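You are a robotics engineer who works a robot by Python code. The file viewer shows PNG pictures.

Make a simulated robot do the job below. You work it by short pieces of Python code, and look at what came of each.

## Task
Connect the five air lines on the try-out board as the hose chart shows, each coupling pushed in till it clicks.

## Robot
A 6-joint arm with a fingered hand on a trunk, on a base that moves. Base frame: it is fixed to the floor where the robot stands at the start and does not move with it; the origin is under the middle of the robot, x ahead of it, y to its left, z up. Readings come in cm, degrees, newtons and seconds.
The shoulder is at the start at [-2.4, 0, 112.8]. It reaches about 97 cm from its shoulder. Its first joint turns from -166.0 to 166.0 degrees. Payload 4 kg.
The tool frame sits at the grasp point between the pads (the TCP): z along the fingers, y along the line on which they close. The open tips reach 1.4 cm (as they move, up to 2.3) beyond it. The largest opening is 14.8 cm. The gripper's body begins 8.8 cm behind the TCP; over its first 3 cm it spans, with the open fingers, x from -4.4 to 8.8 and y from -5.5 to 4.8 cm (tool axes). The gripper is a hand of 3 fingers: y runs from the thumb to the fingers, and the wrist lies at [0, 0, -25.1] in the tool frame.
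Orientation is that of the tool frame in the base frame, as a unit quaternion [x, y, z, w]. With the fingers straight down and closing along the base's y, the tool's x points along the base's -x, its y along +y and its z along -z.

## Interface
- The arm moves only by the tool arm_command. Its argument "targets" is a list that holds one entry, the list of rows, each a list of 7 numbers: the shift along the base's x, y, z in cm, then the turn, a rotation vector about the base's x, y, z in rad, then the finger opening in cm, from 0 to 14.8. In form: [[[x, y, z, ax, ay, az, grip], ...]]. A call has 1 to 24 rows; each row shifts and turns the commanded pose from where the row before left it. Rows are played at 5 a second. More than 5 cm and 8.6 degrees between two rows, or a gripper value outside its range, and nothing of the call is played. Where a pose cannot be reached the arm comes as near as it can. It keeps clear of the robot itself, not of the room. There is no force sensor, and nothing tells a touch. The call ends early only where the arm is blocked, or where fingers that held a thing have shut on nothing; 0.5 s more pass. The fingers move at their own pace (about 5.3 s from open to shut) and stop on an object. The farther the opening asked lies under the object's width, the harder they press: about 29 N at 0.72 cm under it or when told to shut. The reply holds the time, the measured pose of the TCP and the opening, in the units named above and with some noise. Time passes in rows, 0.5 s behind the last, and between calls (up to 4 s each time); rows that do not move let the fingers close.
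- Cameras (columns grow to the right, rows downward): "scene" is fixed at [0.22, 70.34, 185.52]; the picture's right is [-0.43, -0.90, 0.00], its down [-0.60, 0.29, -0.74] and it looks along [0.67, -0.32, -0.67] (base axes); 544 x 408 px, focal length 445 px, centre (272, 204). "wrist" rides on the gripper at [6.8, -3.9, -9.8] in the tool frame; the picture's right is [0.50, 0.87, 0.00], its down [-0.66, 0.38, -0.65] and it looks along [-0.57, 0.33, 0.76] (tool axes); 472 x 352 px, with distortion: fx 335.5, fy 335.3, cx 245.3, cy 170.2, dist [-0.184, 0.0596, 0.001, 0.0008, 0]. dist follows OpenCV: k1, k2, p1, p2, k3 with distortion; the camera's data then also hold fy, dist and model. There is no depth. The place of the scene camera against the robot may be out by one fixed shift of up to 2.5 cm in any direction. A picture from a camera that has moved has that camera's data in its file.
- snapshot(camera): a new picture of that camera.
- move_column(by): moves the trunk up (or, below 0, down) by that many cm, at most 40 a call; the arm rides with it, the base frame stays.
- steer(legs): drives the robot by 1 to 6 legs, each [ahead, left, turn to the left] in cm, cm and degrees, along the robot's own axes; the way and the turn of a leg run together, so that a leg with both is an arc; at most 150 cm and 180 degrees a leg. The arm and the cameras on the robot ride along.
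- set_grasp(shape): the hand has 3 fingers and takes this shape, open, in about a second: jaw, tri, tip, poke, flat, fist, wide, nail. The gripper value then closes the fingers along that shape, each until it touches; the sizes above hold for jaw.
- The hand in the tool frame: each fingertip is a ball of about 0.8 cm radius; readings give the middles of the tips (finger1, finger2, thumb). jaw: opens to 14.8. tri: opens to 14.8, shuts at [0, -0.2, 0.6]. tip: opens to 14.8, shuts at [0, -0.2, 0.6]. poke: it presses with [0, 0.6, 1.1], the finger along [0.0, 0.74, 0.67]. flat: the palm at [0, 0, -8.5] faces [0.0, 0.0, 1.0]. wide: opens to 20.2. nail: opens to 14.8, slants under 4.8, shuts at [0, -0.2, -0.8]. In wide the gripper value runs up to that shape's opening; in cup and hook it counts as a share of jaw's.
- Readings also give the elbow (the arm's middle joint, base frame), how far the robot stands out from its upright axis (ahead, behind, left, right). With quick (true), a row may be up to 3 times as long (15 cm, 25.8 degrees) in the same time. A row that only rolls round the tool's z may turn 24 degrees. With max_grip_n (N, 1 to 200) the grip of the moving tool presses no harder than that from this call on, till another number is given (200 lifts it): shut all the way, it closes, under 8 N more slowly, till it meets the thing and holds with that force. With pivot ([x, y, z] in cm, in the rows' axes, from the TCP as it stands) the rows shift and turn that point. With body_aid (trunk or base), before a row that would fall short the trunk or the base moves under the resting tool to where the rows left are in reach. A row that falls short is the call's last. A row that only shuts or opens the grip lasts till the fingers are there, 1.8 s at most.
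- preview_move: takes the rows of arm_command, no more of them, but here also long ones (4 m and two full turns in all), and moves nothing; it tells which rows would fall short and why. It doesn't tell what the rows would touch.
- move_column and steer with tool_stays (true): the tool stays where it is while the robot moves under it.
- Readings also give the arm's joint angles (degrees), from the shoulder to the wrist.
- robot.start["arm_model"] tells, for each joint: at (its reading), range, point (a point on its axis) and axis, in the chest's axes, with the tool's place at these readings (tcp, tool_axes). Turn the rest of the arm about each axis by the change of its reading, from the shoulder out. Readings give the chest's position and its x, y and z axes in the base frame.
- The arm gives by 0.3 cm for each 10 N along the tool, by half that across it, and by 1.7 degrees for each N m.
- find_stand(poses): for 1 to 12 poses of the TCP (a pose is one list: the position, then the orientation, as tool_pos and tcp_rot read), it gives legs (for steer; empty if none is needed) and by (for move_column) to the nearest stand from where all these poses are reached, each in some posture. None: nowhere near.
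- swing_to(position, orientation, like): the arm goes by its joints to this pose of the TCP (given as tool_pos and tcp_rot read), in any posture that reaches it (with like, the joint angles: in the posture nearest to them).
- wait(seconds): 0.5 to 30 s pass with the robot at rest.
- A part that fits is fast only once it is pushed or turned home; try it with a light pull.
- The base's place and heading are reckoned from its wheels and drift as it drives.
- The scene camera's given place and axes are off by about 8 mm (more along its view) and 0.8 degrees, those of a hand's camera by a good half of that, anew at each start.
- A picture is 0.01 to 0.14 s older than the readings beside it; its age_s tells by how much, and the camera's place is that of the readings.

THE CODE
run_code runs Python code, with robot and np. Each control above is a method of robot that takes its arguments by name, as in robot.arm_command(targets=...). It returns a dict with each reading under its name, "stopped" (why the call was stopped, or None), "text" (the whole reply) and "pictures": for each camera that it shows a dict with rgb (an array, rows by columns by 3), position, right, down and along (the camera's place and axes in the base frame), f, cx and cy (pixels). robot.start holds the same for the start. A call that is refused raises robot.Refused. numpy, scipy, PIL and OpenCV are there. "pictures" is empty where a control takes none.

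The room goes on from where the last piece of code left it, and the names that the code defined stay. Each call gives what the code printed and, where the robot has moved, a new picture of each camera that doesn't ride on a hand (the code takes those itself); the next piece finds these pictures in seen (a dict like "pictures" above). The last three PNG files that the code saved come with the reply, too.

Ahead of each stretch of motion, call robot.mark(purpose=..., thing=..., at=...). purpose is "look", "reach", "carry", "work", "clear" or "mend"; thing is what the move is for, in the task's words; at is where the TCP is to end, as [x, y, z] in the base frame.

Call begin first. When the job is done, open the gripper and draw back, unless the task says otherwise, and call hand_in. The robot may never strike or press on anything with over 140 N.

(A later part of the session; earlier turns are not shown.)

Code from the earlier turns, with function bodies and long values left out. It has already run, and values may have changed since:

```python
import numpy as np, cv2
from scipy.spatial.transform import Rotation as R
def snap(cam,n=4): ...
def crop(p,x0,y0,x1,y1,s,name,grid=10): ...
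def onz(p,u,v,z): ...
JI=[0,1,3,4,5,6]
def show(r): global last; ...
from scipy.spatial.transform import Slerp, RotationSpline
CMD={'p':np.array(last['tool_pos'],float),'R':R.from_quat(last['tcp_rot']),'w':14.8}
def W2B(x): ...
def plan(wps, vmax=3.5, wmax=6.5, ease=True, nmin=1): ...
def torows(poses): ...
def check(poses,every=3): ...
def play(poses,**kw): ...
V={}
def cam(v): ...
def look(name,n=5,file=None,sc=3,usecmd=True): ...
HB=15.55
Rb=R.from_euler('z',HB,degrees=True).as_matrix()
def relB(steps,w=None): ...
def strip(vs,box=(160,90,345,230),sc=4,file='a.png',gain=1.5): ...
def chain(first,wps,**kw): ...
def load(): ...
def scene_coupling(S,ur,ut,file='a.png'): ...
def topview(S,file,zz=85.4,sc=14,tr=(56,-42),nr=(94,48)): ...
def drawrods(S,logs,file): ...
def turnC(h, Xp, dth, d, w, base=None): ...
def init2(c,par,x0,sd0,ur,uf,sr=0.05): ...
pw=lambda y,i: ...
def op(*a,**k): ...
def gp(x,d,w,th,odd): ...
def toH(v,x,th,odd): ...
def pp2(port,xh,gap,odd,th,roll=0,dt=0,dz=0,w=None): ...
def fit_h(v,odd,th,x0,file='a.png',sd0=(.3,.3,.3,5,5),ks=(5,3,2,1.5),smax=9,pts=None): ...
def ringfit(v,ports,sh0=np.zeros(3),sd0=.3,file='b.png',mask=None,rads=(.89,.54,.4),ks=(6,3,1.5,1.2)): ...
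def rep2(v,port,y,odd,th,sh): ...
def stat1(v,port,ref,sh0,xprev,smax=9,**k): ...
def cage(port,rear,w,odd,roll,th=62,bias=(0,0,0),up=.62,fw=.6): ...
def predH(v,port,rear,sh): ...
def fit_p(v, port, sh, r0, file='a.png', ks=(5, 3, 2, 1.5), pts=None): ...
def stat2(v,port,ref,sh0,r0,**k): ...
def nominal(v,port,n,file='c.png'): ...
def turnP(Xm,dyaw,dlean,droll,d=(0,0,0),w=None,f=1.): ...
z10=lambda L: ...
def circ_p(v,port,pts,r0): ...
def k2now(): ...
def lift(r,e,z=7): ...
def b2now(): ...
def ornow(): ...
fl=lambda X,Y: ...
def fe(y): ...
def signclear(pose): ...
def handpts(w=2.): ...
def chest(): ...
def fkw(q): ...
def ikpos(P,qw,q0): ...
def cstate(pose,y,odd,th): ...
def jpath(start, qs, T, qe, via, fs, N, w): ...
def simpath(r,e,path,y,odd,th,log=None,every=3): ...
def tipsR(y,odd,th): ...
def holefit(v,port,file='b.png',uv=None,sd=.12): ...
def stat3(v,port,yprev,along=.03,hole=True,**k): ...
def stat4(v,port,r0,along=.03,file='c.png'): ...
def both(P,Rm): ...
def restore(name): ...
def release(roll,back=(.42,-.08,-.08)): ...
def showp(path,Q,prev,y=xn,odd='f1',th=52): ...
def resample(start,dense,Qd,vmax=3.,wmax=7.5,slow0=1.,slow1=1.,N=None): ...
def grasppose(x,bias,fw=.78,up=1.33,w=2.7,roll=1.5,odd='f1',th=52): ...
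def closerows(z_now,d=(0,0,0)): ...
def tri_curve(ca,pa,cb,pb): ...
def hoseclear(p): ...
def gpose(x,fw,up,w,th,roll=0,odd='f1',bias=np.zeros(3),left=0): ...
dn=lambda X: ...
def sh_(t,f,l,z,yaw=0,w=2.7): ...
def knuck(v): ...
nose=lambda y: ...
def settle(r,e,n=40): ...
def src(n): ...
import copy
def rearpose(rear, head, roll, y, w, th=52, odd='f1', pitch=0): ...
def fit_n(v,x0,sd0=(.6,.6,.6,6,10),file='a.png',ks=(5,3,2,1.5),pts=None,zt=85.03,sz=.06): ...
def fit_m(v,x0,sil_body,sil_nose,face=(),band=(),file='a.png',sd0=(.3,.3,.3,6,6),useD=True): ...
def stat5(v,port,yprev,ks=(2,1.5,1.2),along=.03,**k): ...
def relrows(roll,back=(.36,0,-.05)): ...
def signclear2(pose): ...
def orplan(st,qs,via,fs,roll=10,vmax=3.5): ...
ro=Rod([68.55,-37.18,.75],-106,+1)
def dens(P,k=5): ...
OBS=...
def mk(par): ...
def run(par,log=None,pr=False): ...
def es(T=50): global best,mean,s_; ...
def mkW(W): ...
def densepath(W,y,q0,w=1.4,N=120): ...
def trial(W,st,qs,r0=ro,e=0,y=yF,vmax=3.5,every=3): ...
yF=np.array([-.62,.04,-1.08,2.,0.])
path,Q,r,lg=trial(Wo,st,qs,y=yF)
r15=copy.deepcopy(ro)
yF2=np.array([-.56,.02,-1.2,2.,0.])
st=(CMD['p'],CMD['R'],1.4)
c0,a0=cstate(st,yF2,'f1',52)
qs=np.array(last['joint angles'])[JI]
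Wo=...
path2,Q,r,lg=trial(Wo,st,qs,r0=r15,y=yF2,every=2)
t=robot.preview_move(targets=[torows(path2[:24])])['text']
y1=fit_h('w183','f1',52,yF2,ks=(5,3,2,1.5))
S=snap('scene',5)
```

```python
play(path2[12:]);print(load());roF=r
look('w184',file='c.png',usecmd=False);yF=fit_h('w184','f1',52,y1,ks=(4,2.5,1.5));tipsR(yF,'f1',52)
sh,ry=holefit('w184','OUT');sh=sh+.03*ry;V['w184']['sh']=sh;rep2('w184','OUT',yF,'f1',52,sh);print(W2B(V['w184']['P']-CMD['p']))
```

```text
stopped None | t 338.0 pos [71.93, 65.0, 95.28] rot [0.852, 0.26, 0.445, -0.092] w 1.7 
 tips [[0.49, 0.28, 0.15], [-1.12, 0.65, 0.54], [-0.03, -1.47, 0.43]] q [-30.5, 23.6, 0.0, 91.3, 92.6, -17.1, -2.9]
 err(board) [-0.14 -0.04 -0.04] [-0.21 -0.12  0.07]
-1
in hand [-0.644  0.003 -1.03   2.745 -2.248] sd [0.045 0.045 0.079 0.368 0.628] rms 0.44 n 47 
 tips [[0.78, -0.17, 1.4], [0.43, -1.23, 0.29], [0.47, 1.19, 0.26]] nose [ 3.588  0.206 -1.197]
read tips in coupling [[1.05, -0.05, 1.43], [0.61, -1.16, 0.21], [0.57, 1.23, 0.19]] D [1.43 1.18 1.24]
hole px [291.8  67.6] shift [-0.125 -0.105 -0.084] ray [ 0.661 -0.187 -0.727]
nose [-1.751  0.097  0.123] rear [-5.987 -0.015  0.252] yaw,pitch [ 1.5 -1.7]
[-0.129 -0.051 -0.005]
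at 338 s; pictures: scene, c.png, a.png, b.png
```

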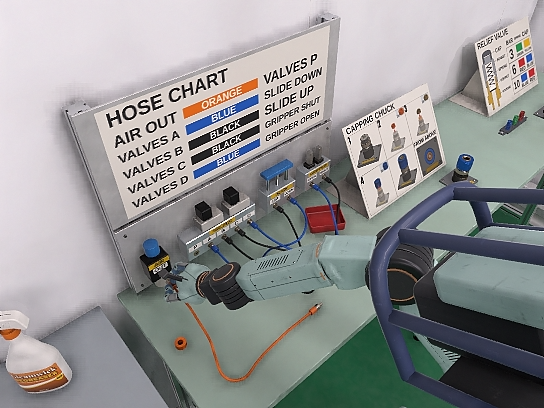

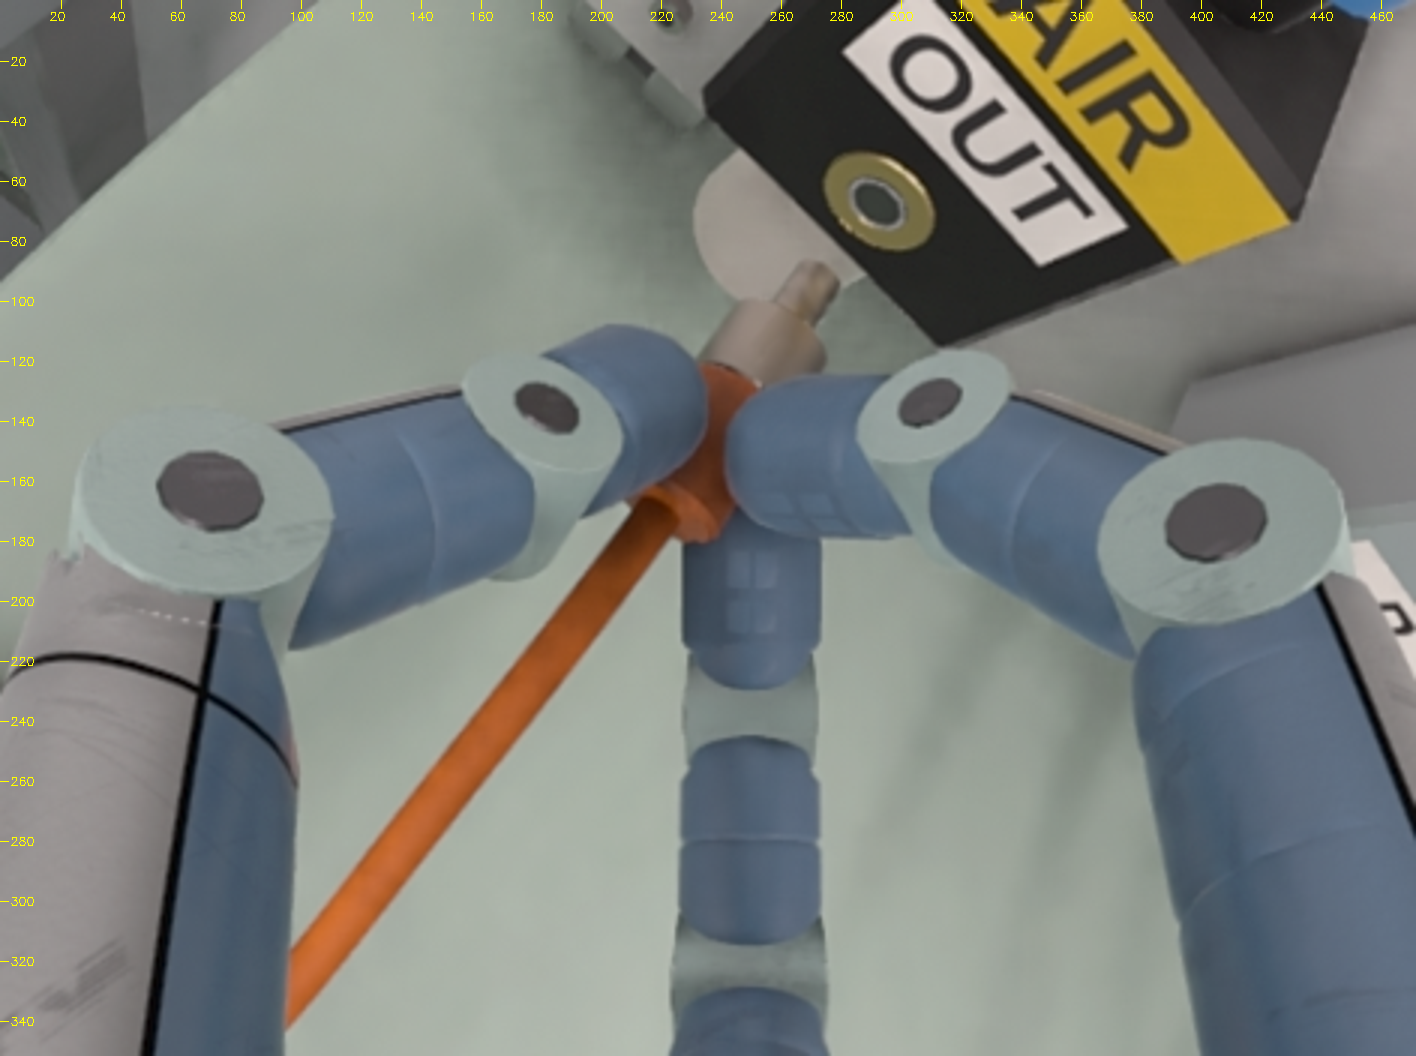

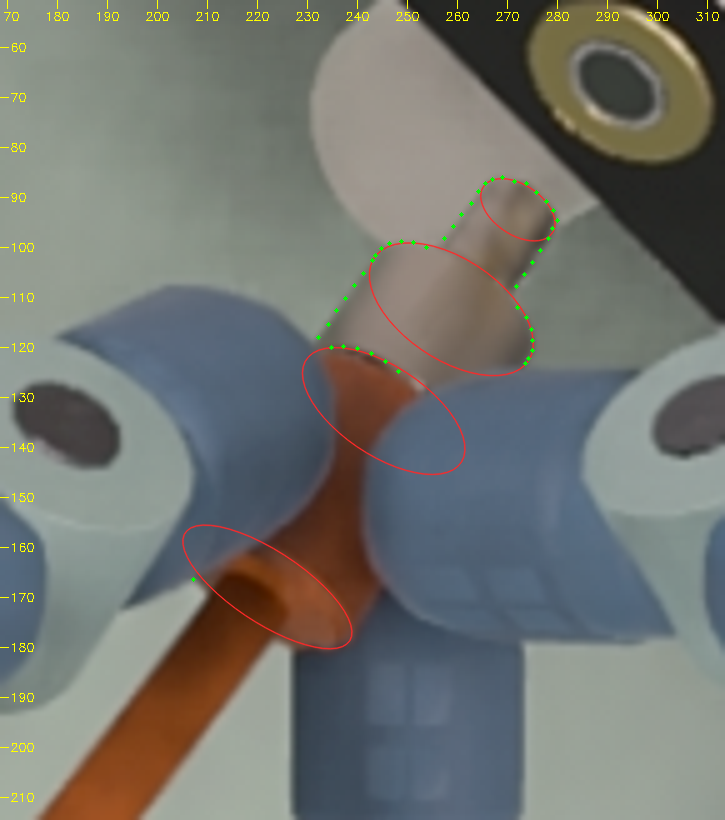

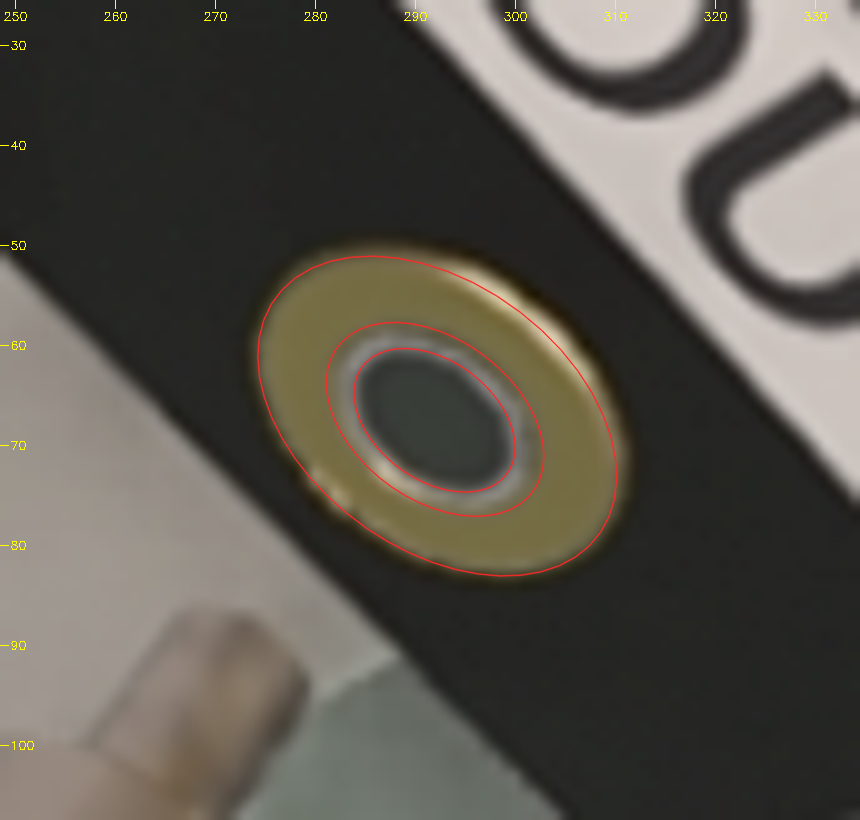

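```python
t_=pp2('OUT',yF,.42,'f1',52,20);t_=(t_[0]+Rb@(sh+[.13,.05,.01]),t_[1],1.4)
path=plan([t_],vmax=.55,wmax=2.);check(path,1)
play(path);SH0=sh;REF='w184';SHR=sh
yF,e=stat5('w185','OUT',yF,ks=(3,2,1.5))
```

```text
0 tcp [87.1 43.4 95.3] cam [ 82.   46.8 106.2] wr [ 67.2  38.8 109.9] q [-31.  24.  90.  93. -17.  -3.] e 0.0 dq 1
1 tcp [87.5 43.4 95.2] cam [ 82.3  46.9 106.1] wr [ 67.4  39.  109.6] q [-31.  25.  90.  91. -18.  -1.] e 0.0 dq 2
2 tcp [87.9 43.4 95.1] cam [ 82.7  46.9 106. ] wr [ 67.7  39.2 109.3] q [-31.  25.  89.  89. -18.   1.] e 0.0 dq 2
3 tcp [88.1 43.4 95.1] cam [ 82.8  46.9 105.9] wr [ 67.8  39.2 109.2] q [-31.  26.  89.  88. -19.   2.] e 0.0 dq 1
stopped None | t 339.2 pos [73.11, 65.43, 95.18] rot [0.848, 0.25, 0.458, -0.089] w 1.76 
 tips [[0.36, 0.29, 0.12], [-1.1, 0.67, 0.45], [-0.03, -1.46, 0.45]] q [-30.4, 25.3, 0.0, 89.7, 87.1, -18.2, 3.0]
 err(board) [-0.17  0.06  0.08] [0.   0.17 0.39]
in hand [-0.639  0.06  -1.066  1.535 -1.42 ] sd [0.05  0.049 0.082 0.376 0.618] rms 0.55 n 50 
 tips [[0.76, -0.22, 1.46], [0.39, -1.29, 0.36], [0.47, 1.16, 0.21]] nose [ 3.598  0.174 -1.171]
face shift [0.007 0.073 0.054] corr 1.0 n 4362
sh [-0.07  -0.047 -0.086]
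nose [-0.513  0.011  0.011] rear [-4.752  0.091 -0.001] yaw,pitch [-1.1  0.2]
tcp-port [-4.153 -0.364  0.99 ] actual-cmd [-0.119  0.09   0.106] load -1
read tips in coupling [[0.98, -0.16, 1.38], [0.57, -1.21, 0.32], [0.55, 1.17, 0.21]] D [1.39 1.25 1.19]
at 339 s; pictures: scene, a.png
```

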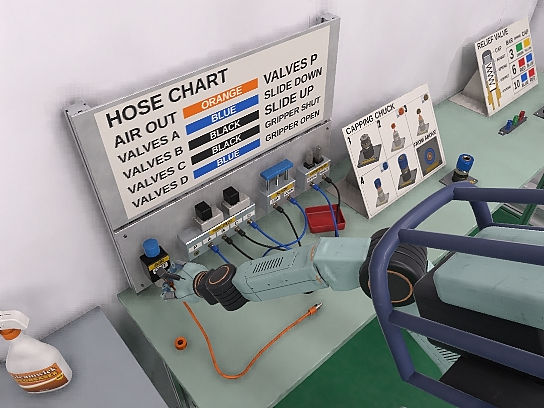

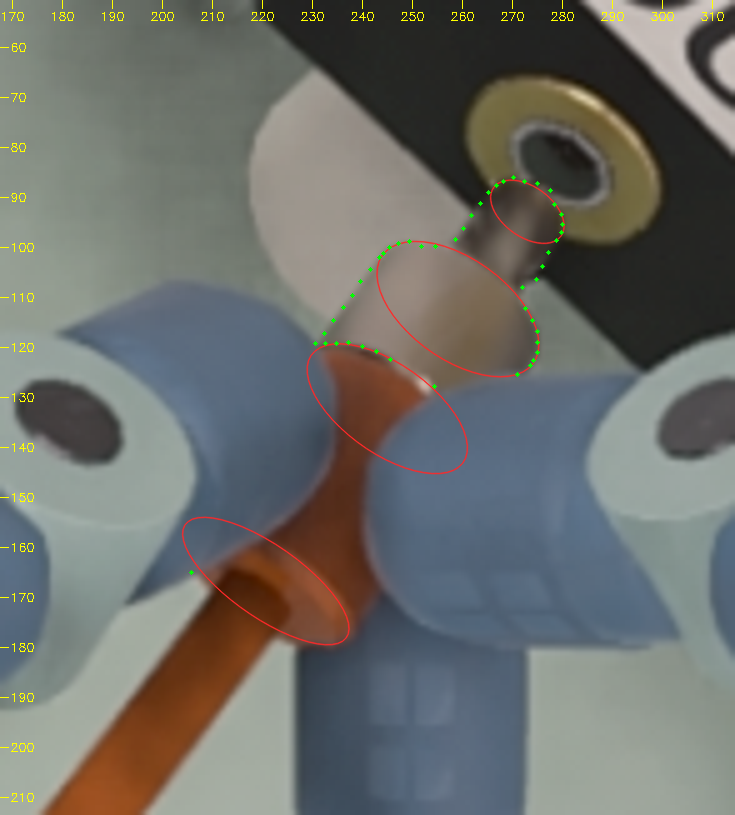

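```python
Xm=nose(yF);path=[turnP(Xm,1.3*min(1,f*2),0,0,(.73*f,.02*f,0)) for f in (.25,.5,.75,1)]
robot.mark(purpose='work',thing='orange air line coupling into AIR OUT',at=(path[-1][0]+Rb@[1.2,0,0]).round(1).tolist())
play(path)
y1,e=stat5('w186','OUT',yF,smax=3.9,ks=(3,2,1.5));strip(['w185','w186','w170'],(215,60,305,150),5,'c.png')
```

```text
stopped None | t 340.4 pos [73.77, 65.37, 95.17] rot [0.847, 0.256, 0.457, -0.093] w 1.7 
 tips [[0.49, 0.19, 0.15], [-1.1, 0.67, 0.45], [-0.03, -1.46, 0.45]] q [-29.7, 25.9, 0.0, 88.4, 88.5, -16.8, 0.7]
 err(board) [-0.29 -0.11  0.07] [ 0.08  0.25 -0.08]
in hand [-0.621  0.024 -1.115  2.075  0.282] sd [0.087 0.088 0.147 0.83  1.377] rms 0.54 n 33 
 tips [[0.89, -0.07, 1.43], [0.31, -1.28, 0.41], [0.37, 1.19, 0.25]] nose [ 3.617  0.178 -1.094]
face shift [ 0.038 -0.011  0.051] corr 1.0 n 4393
sh [-0.066 -0.123 -0.058]
nose [0.215 0.018 0.111] rear [-4.023  0.041 -0.033] yaw,pitch [-0.3  2. ]
tcp-port [-3.436 -0.389  1.015] actual-cmd [-0.141  0.128  0.132] load 2
read tips in coupling [[1.07, 0.02, 1.43], [0.55, -1.18, 0.35], [0.55, 1.21, 0.24]] D [1.43 1.23 1.23]
at 340 s; pictures: scene, a.png, c.png
```

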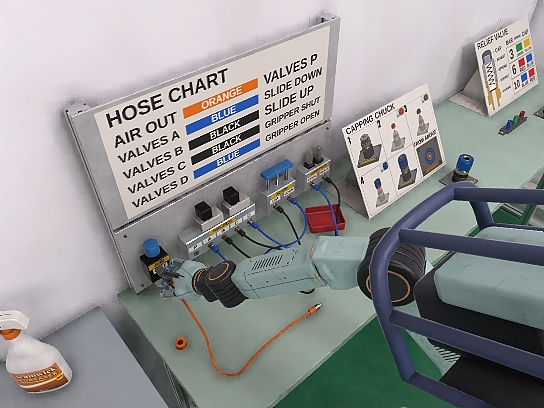

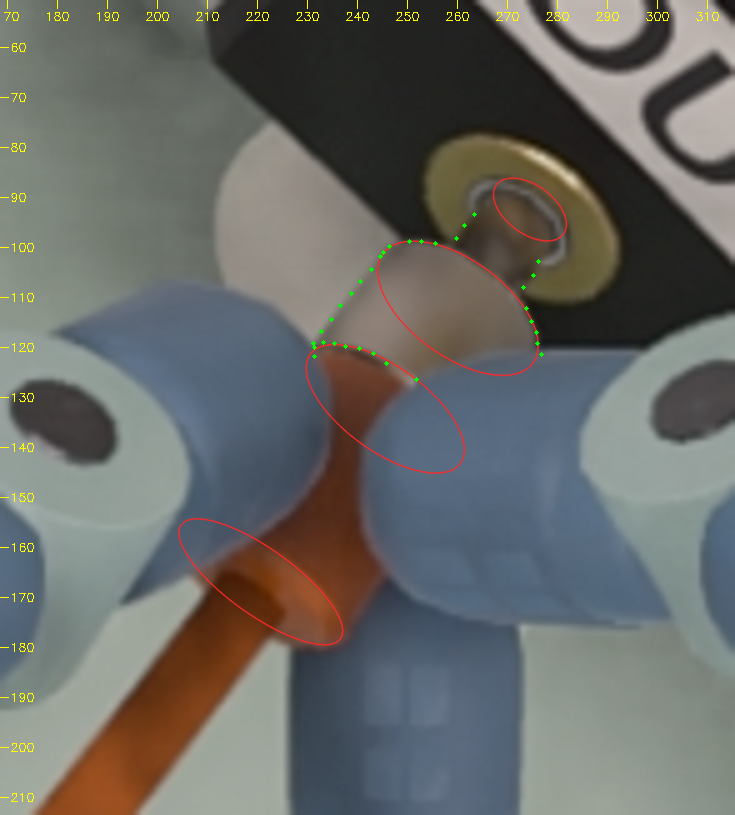

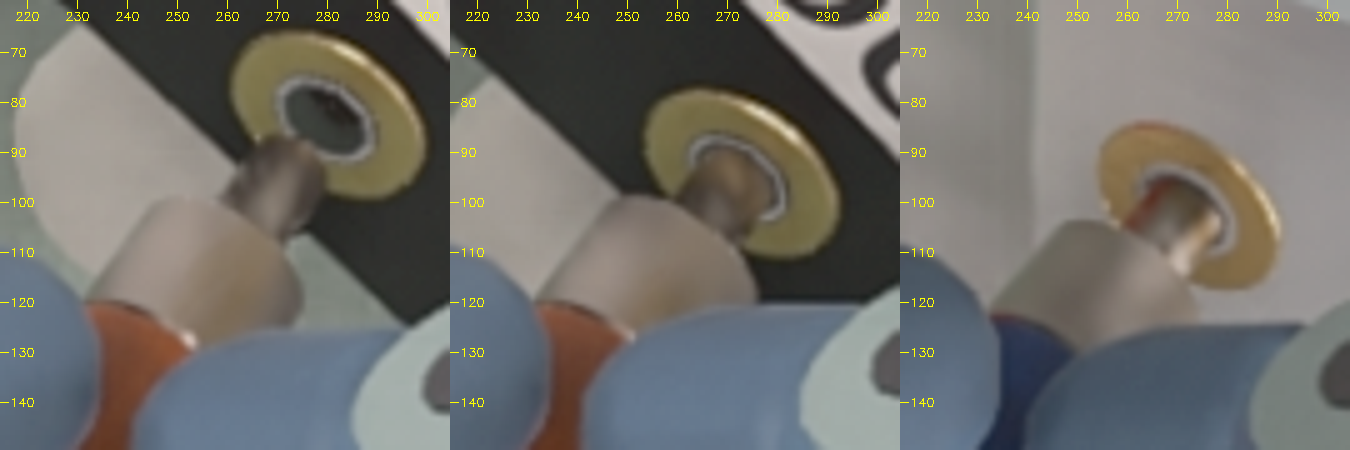

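```python
path=relB([(.22,0,-.02),(.22,0,-.02),(.22,0,-.02),(.22,0,-.02)])
play(path)
y1,e=stat5('w187','OUT',y1,smax=3.3,ks=(3,2,1.5));strip(['w186','w187','w172','w88'],(215,65,305,155),4,'c.png')
```

```text
stopped None | t 341.6 pos [74.42, 65.65, 95.12] rot [0.847, 0.256, 0.457, -0.093] w 1.83 
 tips [[0.53, 0.22, 0.15], [-1.1, 0.67, 0.45], [-0.03, -1.46, 0.45]] q [-29.3, 26.7, 0.0, 86.9, 91.0, -16.3, -2.1]
 err(board) [-0.47 -0.02  0.1 ] [ 0.08  0.25 -0.08]
in hand [-0.799  0.103 -1.027  1.217 -0.093] sd [0.03  0.044 0.065 0.754 1.173] rms 0.64 n 28 
 tips [[1.0, -0.13, 1.44], [0.57, -1.28, 0.38], [0.59, 1.15, 0.13]] nose [ 3.44   0.193 -1.034]
face shift [ 0.039  0.009 -0.052] corr 1.0 n 4347
sh [-0.111 -0.086 -0.097]
nose [ 0.685 -0.014  0.083] rear [-3.554  0.051 -0.009] yaw,pitch [-0.9  1.3]
tcp-port [-2.786 -0.427  0.932] actual-cmd [-0.371  0.089  0.128] load 9
read tips in coupling [[1.26, -0.06, 1.38], [0.75, -1.25, 0.26], [0.71, 1.13, 0.16]] D [1.39 1.28 1.14]
at 342 s; pictures: scene, a.png, c.png
```

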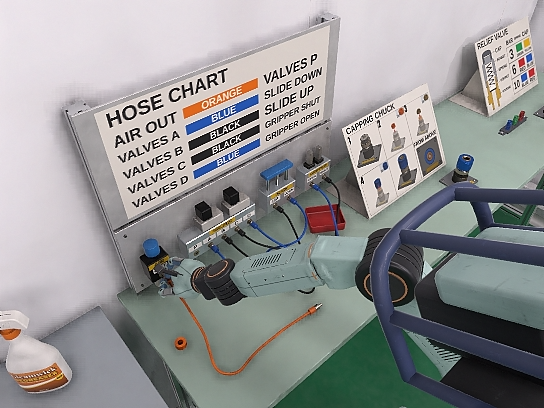

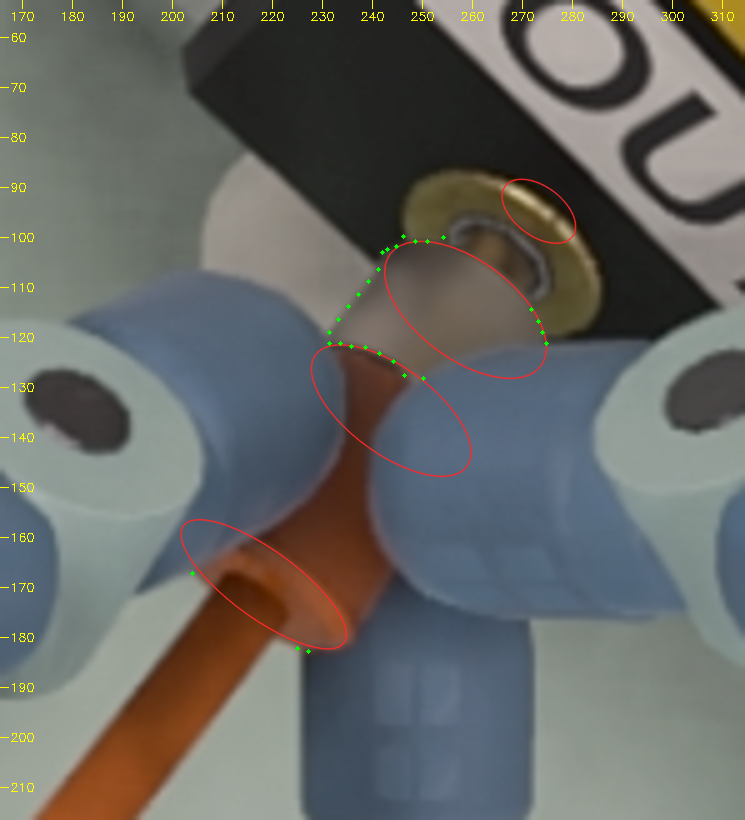

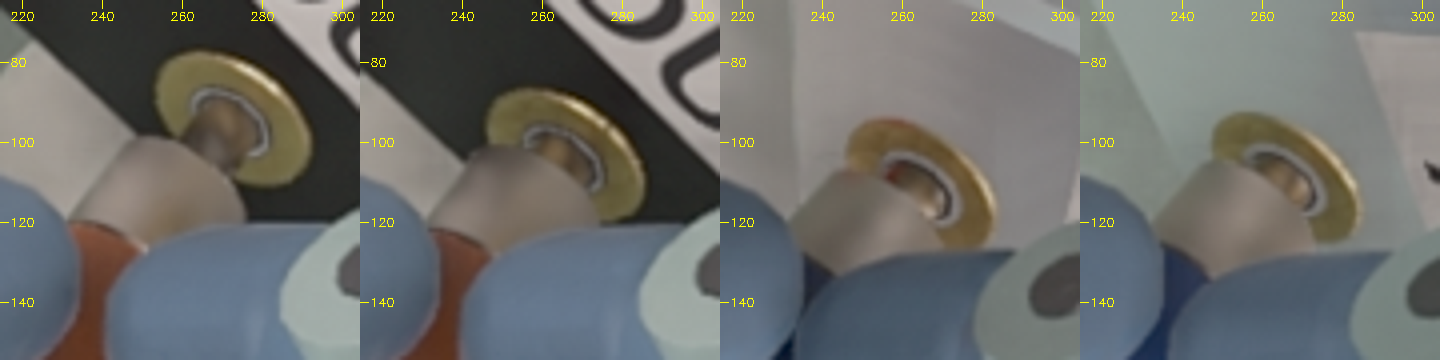

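```python
cpos,cax=chest()
p=CMD['p']+Rb@[-.4,0,.05];first=[(p,CMD['R'],1.4),(p,CMD['R'],2.9)]
g=cage('OUT',[-3.45,.0,-.06],2.9,'f1',18,62,bias=np.array([.13,-.11,-.12]))
path=chain(first,[(g[0],g[1].as_matrix(),2.9)],vmax=.5,wmax=3.5);check(path,1)
play(path)
rr=stat4('w188','OUT',[-3.55,0,-.1])
```

```text
0 tcp [89.4 43.3 95.1] cam [ 84.   46.7 105.9] wr [ 69.1  38.7 109.2] q [-29.  27.  87.  90. -16.  -1.] e 0.0 dq 1
1 tcp [89.4 43.3 95.1] cam [ 84.   46.7 105.9] wr [ 69.1  38.7 109.2] q [-29.  27.  87.  90. -16.  -1.] e 0.0 dq 0
2 tcp [89.4 43.3 95. ] cam [ 83.7  46.9 105.6] wr [ 68.8  38.9 108.6] q [-29.  27.  88.  83. -17.   5.] e 0.0 dq 7
3 tcp [89.4 43.4 94.8] cam [ 83.3  47.1 105.2] wr [ 68.2  39.3 107.5] q [-30.  27.  89.  72. -20.  16.] e 0.0 dq 11
4 tcp [89.4 43.5 94.7] cam [ 82.9  47.4 104.7] wr [ 67.6  39.7 106.4] q [-31.  28.  90.  63. -23.  24.] e 0.0 dq 8
5 tcp [89.5 43.5 94.6] cam [ 82.7  47.5 104.4] wr [ 67.3  39.9 105.8] q [-31.  28.  91.  60. -25.  27.] e 0.0 dq 3
stopped None | t 343.9 pos [74.31, 65.85, 94.56] rot [0.812, 0.256, 0.521, -0.068] w 2.78 
 tips [[1.81, 1.11, 0.6], [-1.95, 1.19, 0.61], [0.0, -2.2, 0.53]] q [-31.1, 27.9, 0.0, 91.4, 59.8, -25.1, 26.8]
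 err(board) [-0.22 -0.01 -0.06] [-0.25  0.08  0.17]
face shift [ 0.035  0.012 -0.044] corr 0.97 n 3428
rear [-3.607  0.036 -0.02 ] depth 0.63 mouth [0.002 0.044] sd [0.029 0.017 0.049] n 68 
 tips [[2.21, -0.69, 2.04], [0.62, -1.75, -1.23], [0.57, 1.9, -0.14]]
sh [-0.088 -0.092 -0.132] tcp-port [-2.845 -0.171  0.48 ] actual-cmd [-0.125  0.131  0.071] load 1
at 344 s; pictures: scene, a.png, c.png
```

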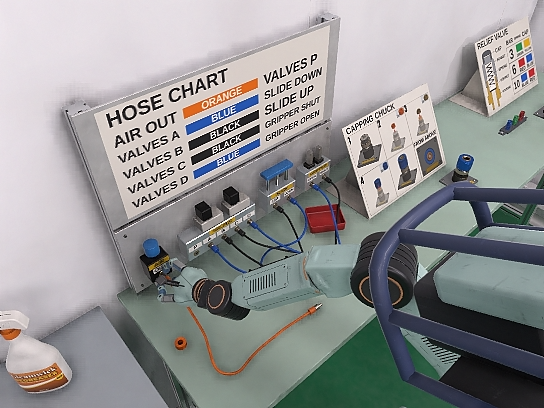

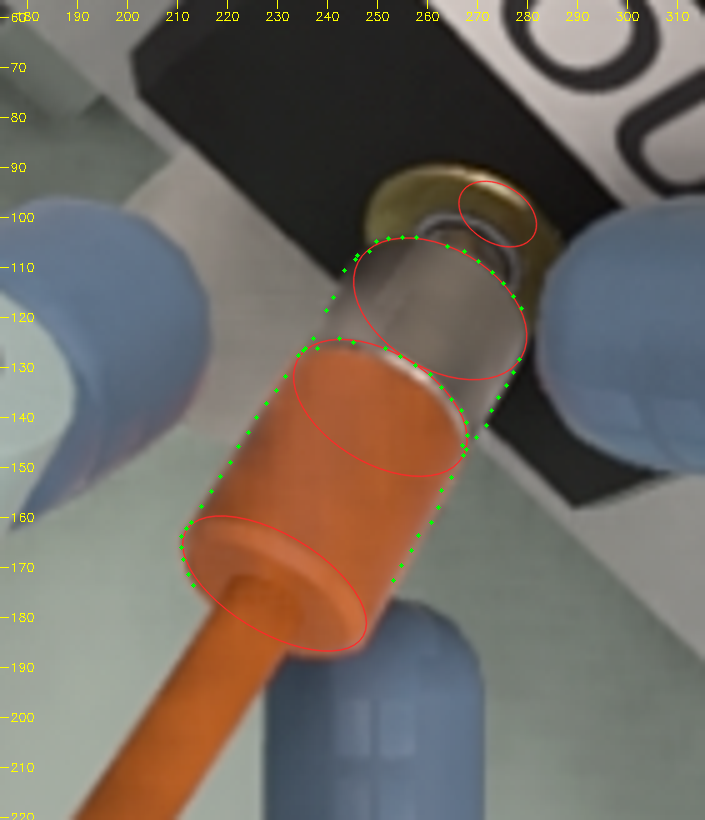

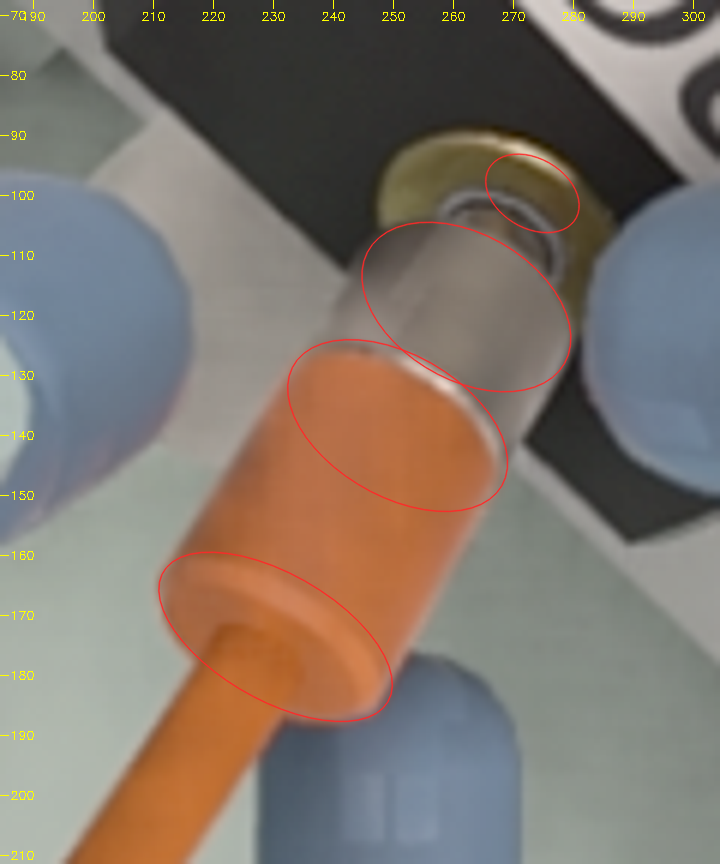

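```python
p=CMD['p']+Rb@[0,0,.05]
play([(p,CMD['R'],2.3),(p,CMD['R'],1.2)],max_grip_n=12)
rr=stat4('w189','OUT',[-3.55,0,0],file='b.png');assert 1.5<last['width']<2.3 and abs(rr[1])<.2 and abs(rr[2])<.3
path=relB([(.2,0,-.03),(.2,0,-.05),(.2,0,-.06),(.2,0,-.06)])
play(path,max_grip_n=17)
rr=stat4('w190','OUT',[-3.45,0,0])
```

```text
stopped None | t 345.4 pos [74.32, 65.81, 94.66] rot [0.812, 0.256, 0.521, -0.068] w 1.74 
 tips [[0.94, 0.73, 0.48], [-1.19, 0.8, 0.52], [0.01, -1.49, 0.5]] q [-31.0, 28.0, 0.0, 91.3, 60.0, -25.1, 26.6]
 err(board) [-0.22 -0.05 -0.01] [-0.25  0.08  0.17]
face shift [-0.009  0.031 -0.014] corr 0.97 n 4202
rear [-3.542 -0.032 -0.024] depth 0.7 mouth [0.008 0.017] sd [0.037 0.025 0.069] n 32 
 tips [[1.5, -0.48, 1.36], [0.65, -1.19, -0.63], [0.65, 1.31, 0.06]]
sh [-0.114 -0.08  -0.121] tcp-port [-2.775 -0.182  0.523] actual-cmd [-0.055  0.12   0.064] load -1
stopped None | t 346.6 pos [74.62, 65.95, 94.83] rot [0.81, 0.255, 0.523, -0.069] w 1.76 
 tips [[0.93, 0.47, 0.19], [-1.18, 0.67, 0.31], [-0.02, -1.38, 0.51]] q [-30.8, 28.5, 0.0, 90.4, 60.1, -24.7, 26.3]
 err(board) [-0.69  0.    0.36] [-0.11 -0.24  0.18]
face shift [ 0.014  0.055 -0.005] corr 0.97 n 4084
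rear [-3.359 -0.098 -0.197] depth 0.88 mouth [0.006 0.002] sd [0.039 0.023 0.076] n 24 
 tips [[1.48, -0.41, 1.46], [0.67, -1.03, -0.29], [0.78, 1.25, 0.4]]
sh [-0.092 -0.056 -0.11 ] tcp-port [-2.502 -0.177  0.617] actual-cmd [-0.582  0.125  0.357] load 15
at 347 s; pictures: scene, b.png, a.png, c.png
```

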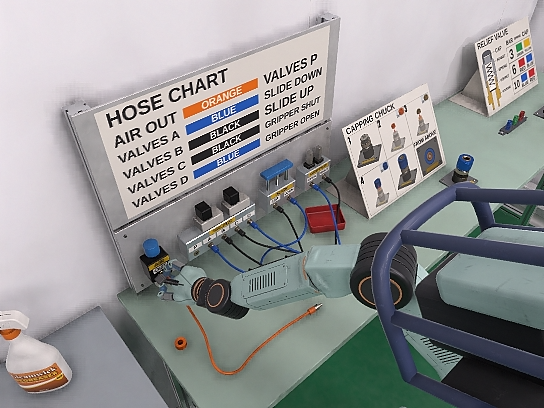

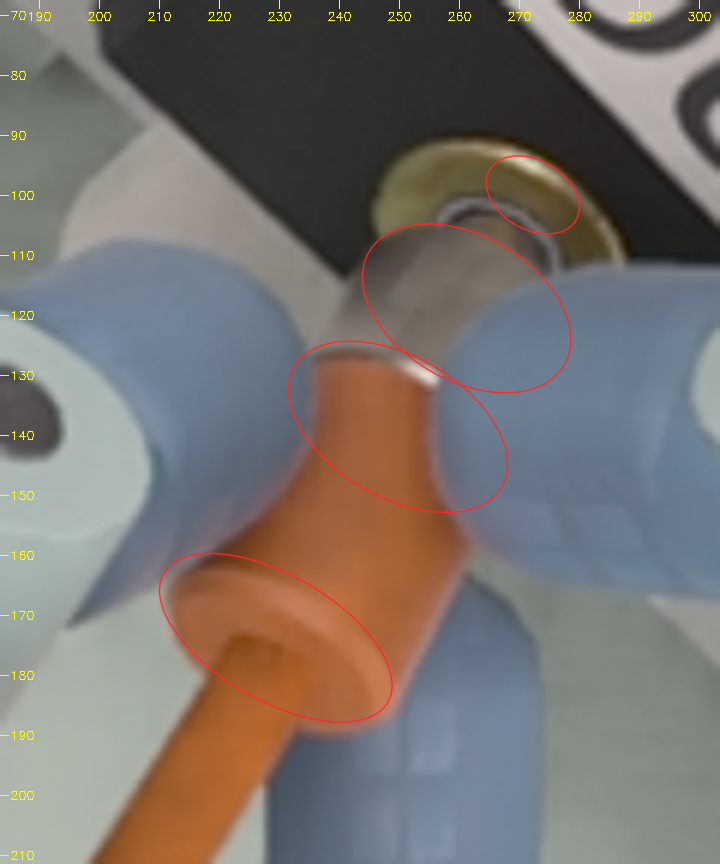

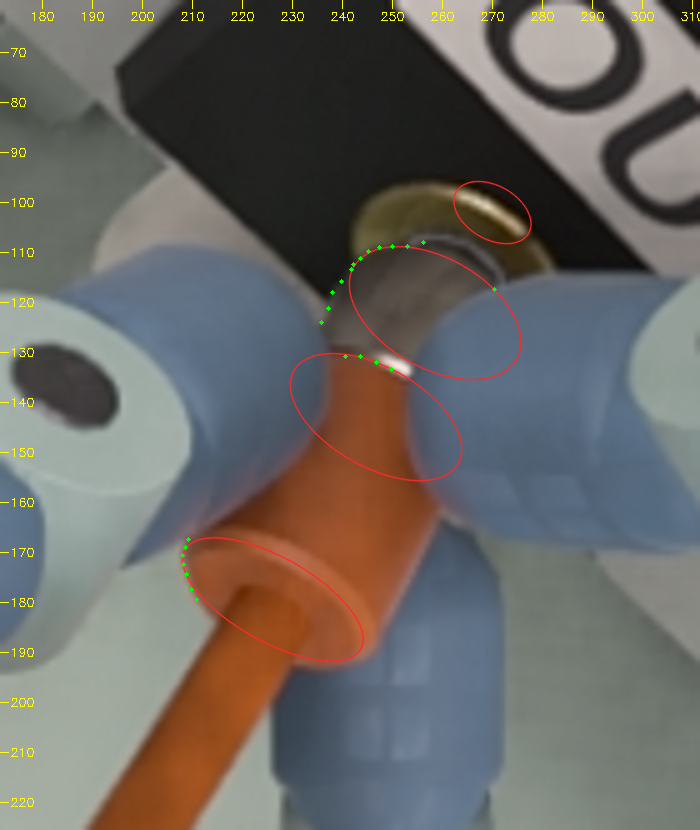

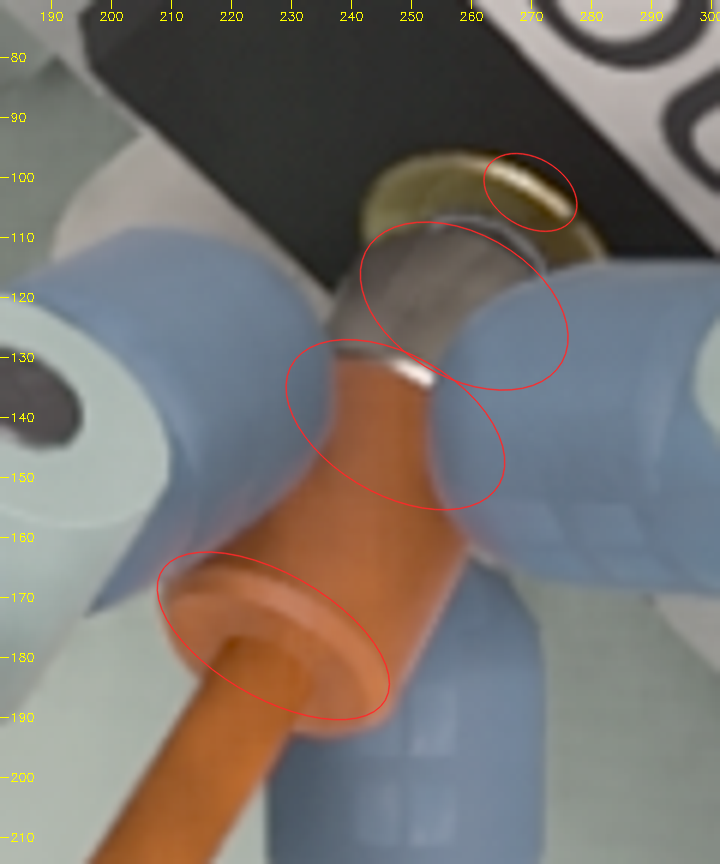

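```python
path=relB([(.18,.01,-.04),(.18,0,-.04),(.18,0,-.03),(.18,0,-.03)])
play(path,max_grip_n=20)
rr=stat4('w191','OUT',[-3.1,0,0]);nominal('w191','OUT',-3.0);strip(['w190','w191','w176'],(215,85,295,155),6,'b.png')
```

```text
stopped None | t 347.7 pos [75.06, 66.15, 94.78] rot [0.81, 0.256, 0.523, -0.07] w 1.73 
 tips [[0.93, 0.47, 0.19], [-1.12, 0.57, 0.38], [-0.02, -1.38, 0.51]] q [-30.5, 29.1, 0.0, 89.3, 60.5, -24.3, 25.7]
 err(board) [-0.94  0.07  0.45] [-0.07 -0.23  0.33]
face shift [-0.029  0.016  0.022] corr 0.94 n 3447
rear [-2.899 -0.07  -0.224] depth 1.34 mouth [0.001 0.01 ] sd [0.036 0.022 0.071] n 24 
 tips [[1.54, -0.43, 1.52], [0.64, -0.93, -0.32], [0.81, 1.23, 0.37]]
sh [-0.124 -0.099 -0.094] tcp-port [-2.023 -0.173  0.637] actual-cmd [-0.823  0.119  0.518] load 22
at 348 s; pictures: scene, a.png, c.png, b.png
```

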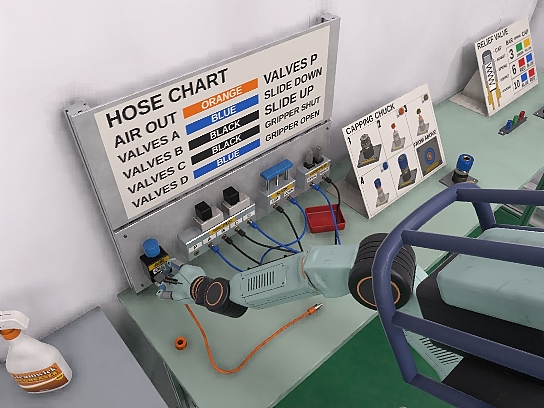

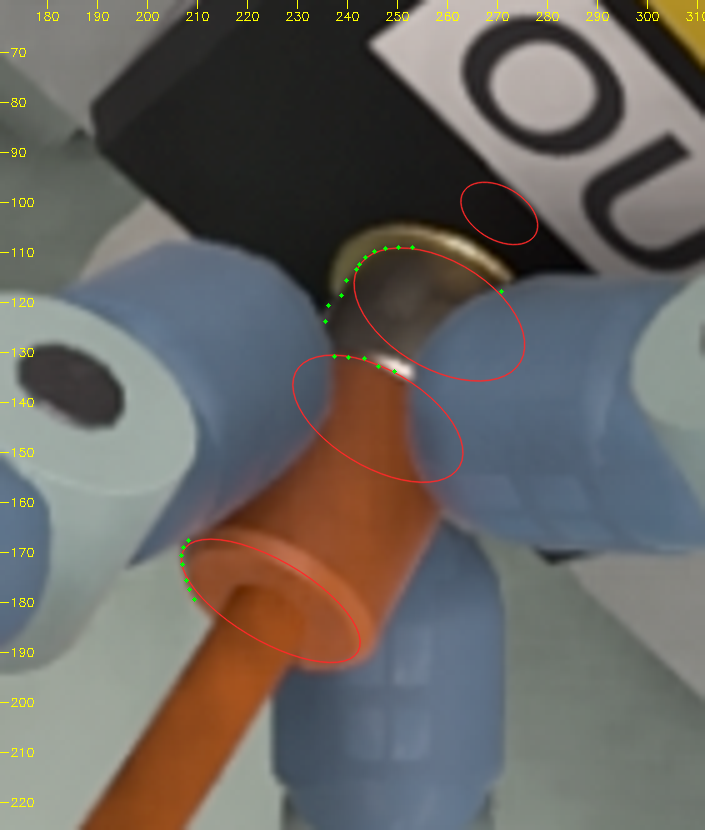

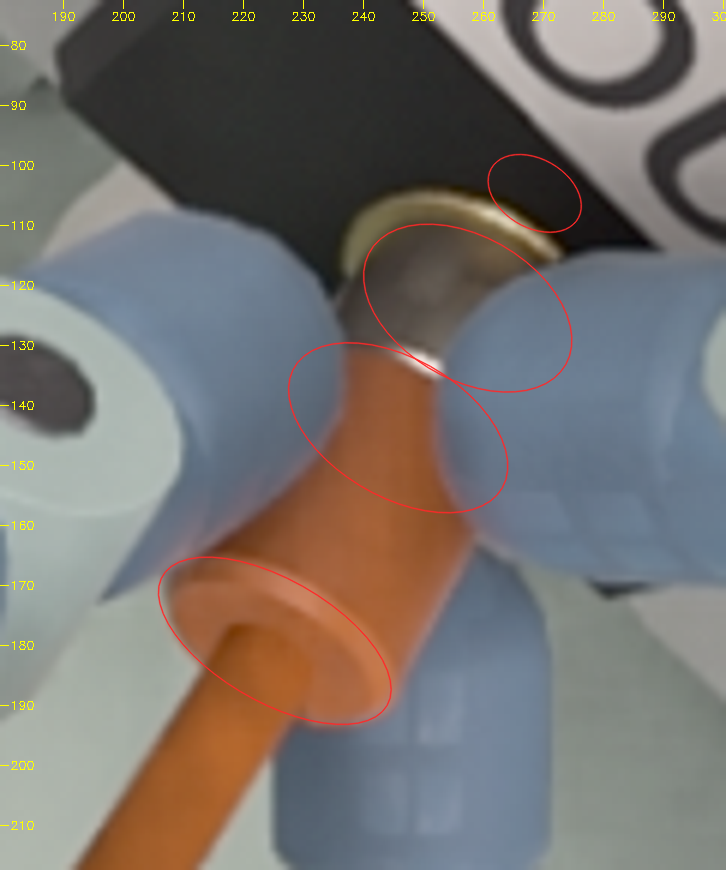

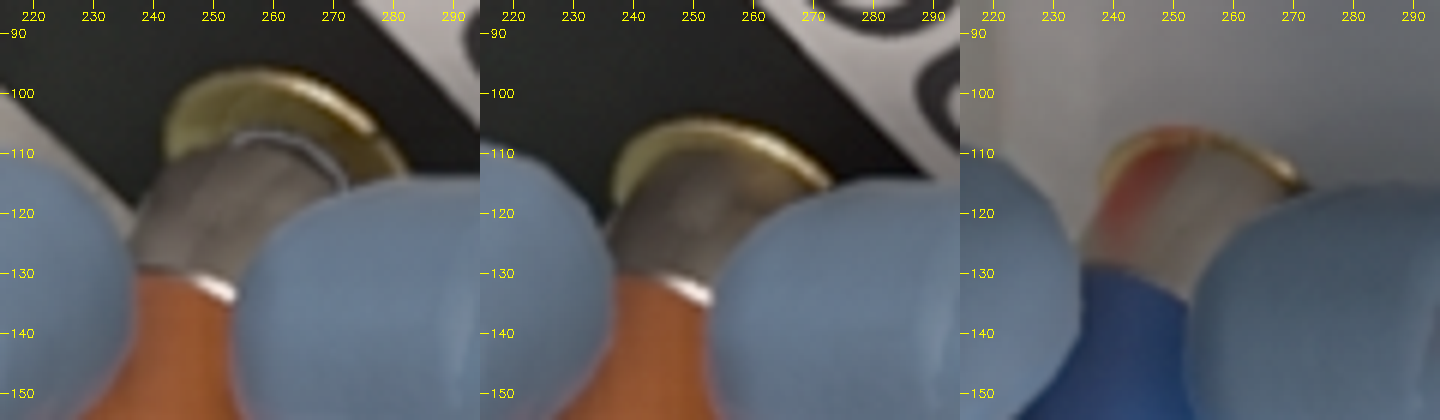

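```python
path=relB([(-.35,0,.12),(-.35,0,.12),(-.3,0,.1),(-.2,0,.07),(-.2,0,.06)])
robot.mark(purpose='work',thing='light pull on the coupling in AIR OUT',at=path[-1][0].round(1).tolist())
play(path);look('w192',usecmd=False);print(load());strip(['w191','w192'],(215,85,295,155),8,'b.png')
S=snap('scene',8);topview(S,'a.png');crop(S,290,290,335,325,20,'c.png',5)
```

```text
stopped None | t 349.1 pos [74.98, 65.85, 94.88] rot [0.811, 0.253, 0.523, -0.067] w 1.56 
 tips [[0.93, 0.47, 0.19], [-1.15, 0.67, 0.5], [-0.02, -1.38, 0.51]] q [-30.8, 28.3, 0.0, 90.5, 60.4, -24.8, 26.0]
 err(board) [ 0.31 -0.2   0.08] [-0.18 -0.2  -0.15]
-8
at 349 s; pictures: scene, b.png, a.png, c.png
```

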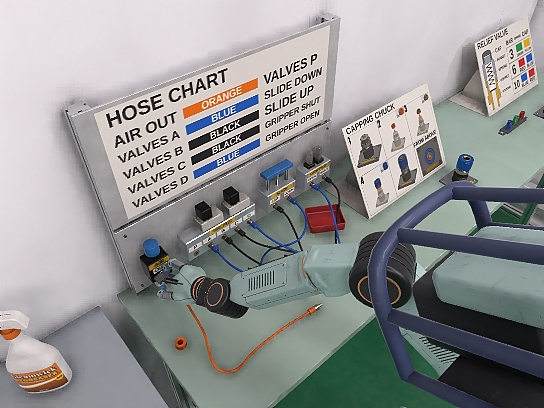

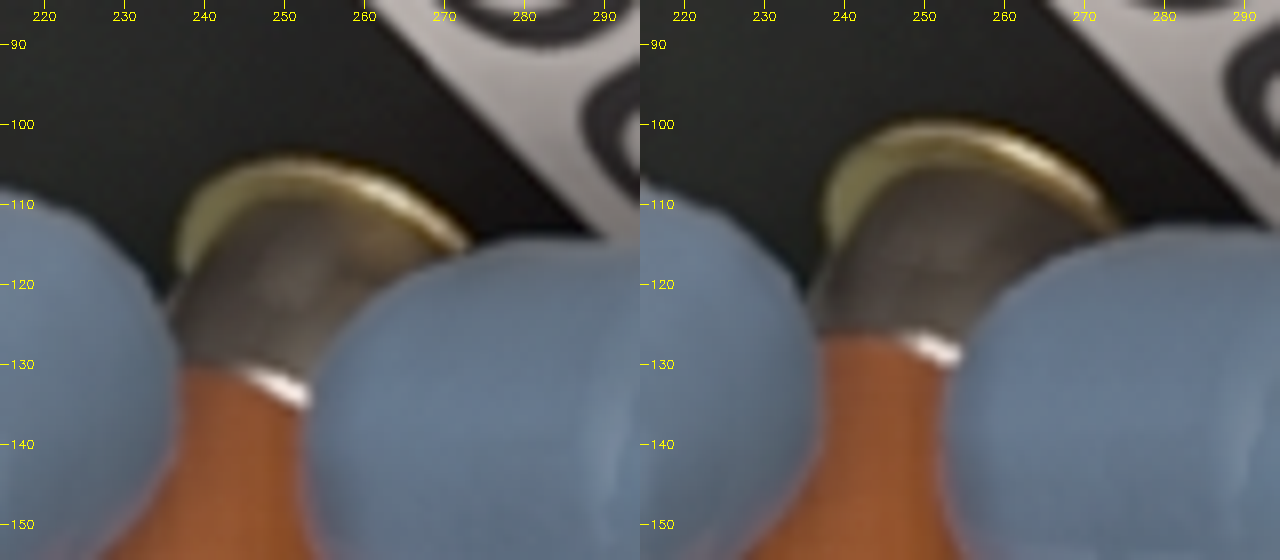

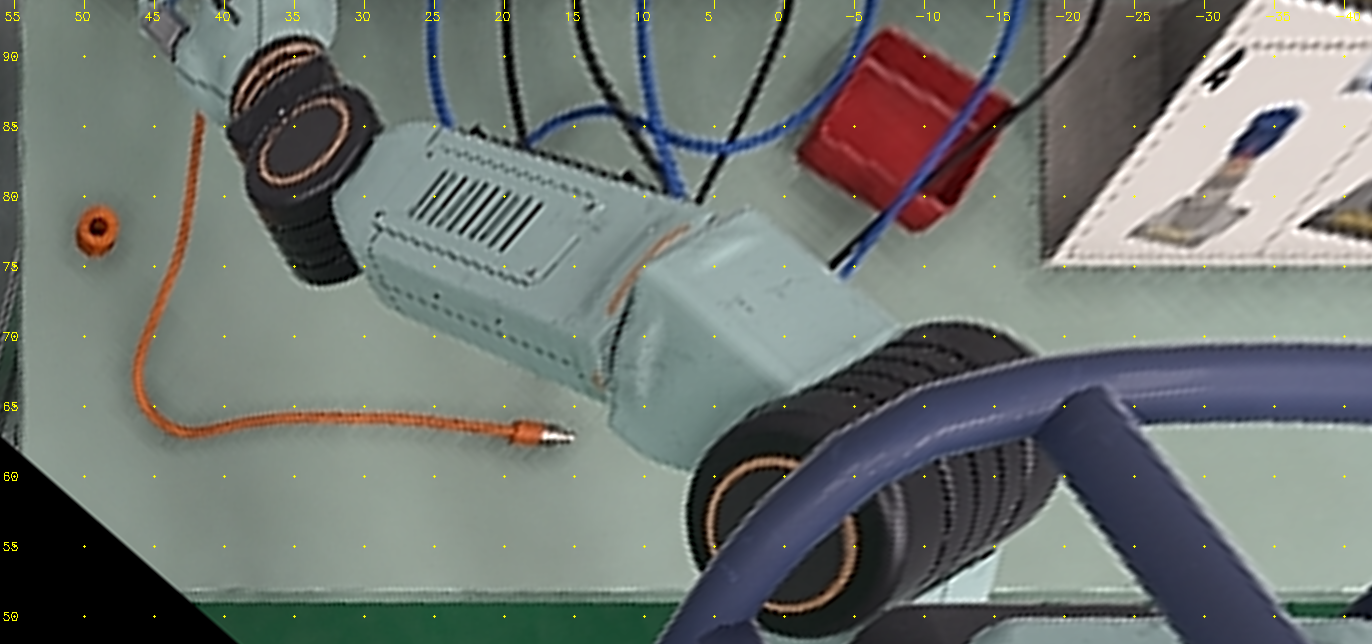

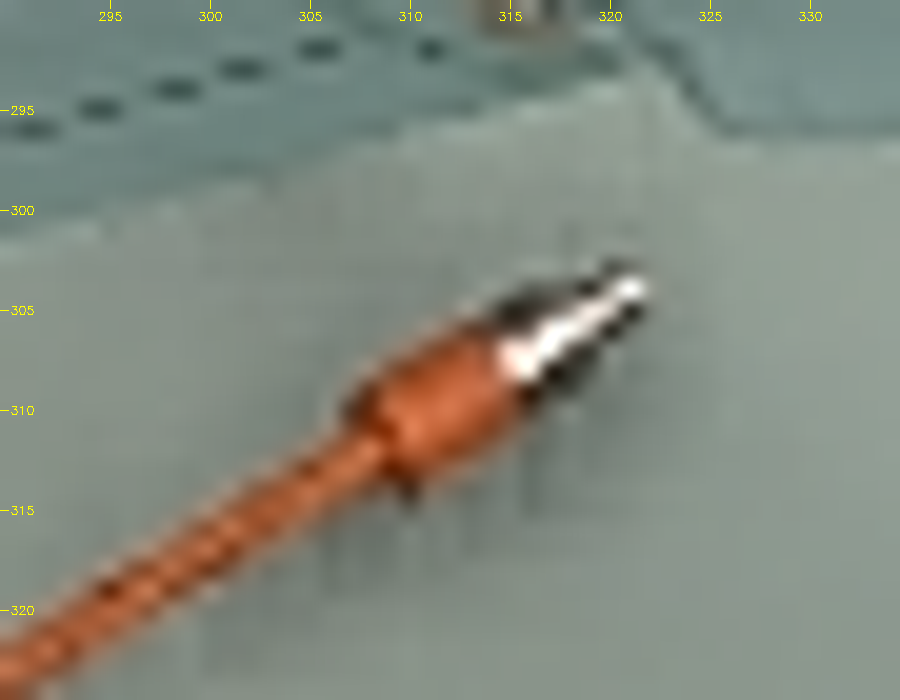

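```python
play(relB([(-.2,0,.06)]));look('w193',usecmd=False);print(load());strip(['w191','w192','w193'],(215,85,295,155),6,'b.png')
xN=scene_coupling(S,(308.3,311.3),(321.7,303.3))
cpos,cax=chest();g=grasppose(xN,np.zeros(3));print(xN[3]-HB,both(g[0],g[1]))
X=(g[0]+handpts(2.7)@g[1].T)@Rb-[0,0,85.03];d=np.linalg.norm(X[:,None]-OBS[None],axis=2);print('clear',d.min()-.3,OBS[d.min(0).argmin()])
for roll in (-35,-25,-15,0):
    t_=pp2('P',np.array([-.7,0,-1.1,0,0]),1.4,'f1',52,roll);g2=cage('P',[-3.5,0,0],2.9,'f1',roll,62);print(roll,both(t_[0],t_[1])[1],both(g2[0],g2[1].as_matrix())[1])
```

```text
stopped None | t 349.8 pos [74.65, 65.93, 94.76] rot [0.812, 0.254, 0.522, -0.066] w 1.55 
 tips [[0.93, 0.47, 0.19], [-1.19, 0.74, 0.55], [-0.02, -1.38, 0.51]] q [-31.0, 28.1, 0.0, 90.8, 60.5, -25.1, 26.0]
 err(board) [ 0.21 -0.03 -0.1 ] [-0.33 -0.04 -0.14]
-10
[63.143 19.297 85.78 ] -81.8 4.37
-97.35293425276437 (array([ -30.,   28.,   98.,  -45.,   86., -149.]), array([-30.,  28.,  98., 135., -86.,  31.]))
clear 2.9852444602024373 [67.8 15.8  0.4]
-35 [-34.  29.  86.  95. -52. -49.] [-31.  30.  91.  77. -48. -33.]
-25 [-32.  26.  89.  98. -44. -44.] [-30.  27.  93.  76. -42. -24.]
-15 [-29.  23.  91.  99. -36. -38.] [-28.  25.  95.  73. -36. -14.]
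0 [-25.  20.  95.  98. -22. -27.] [-25.  23.  98.  62. -27.   8.]
at 350 s; pictures: scene, b.png
```

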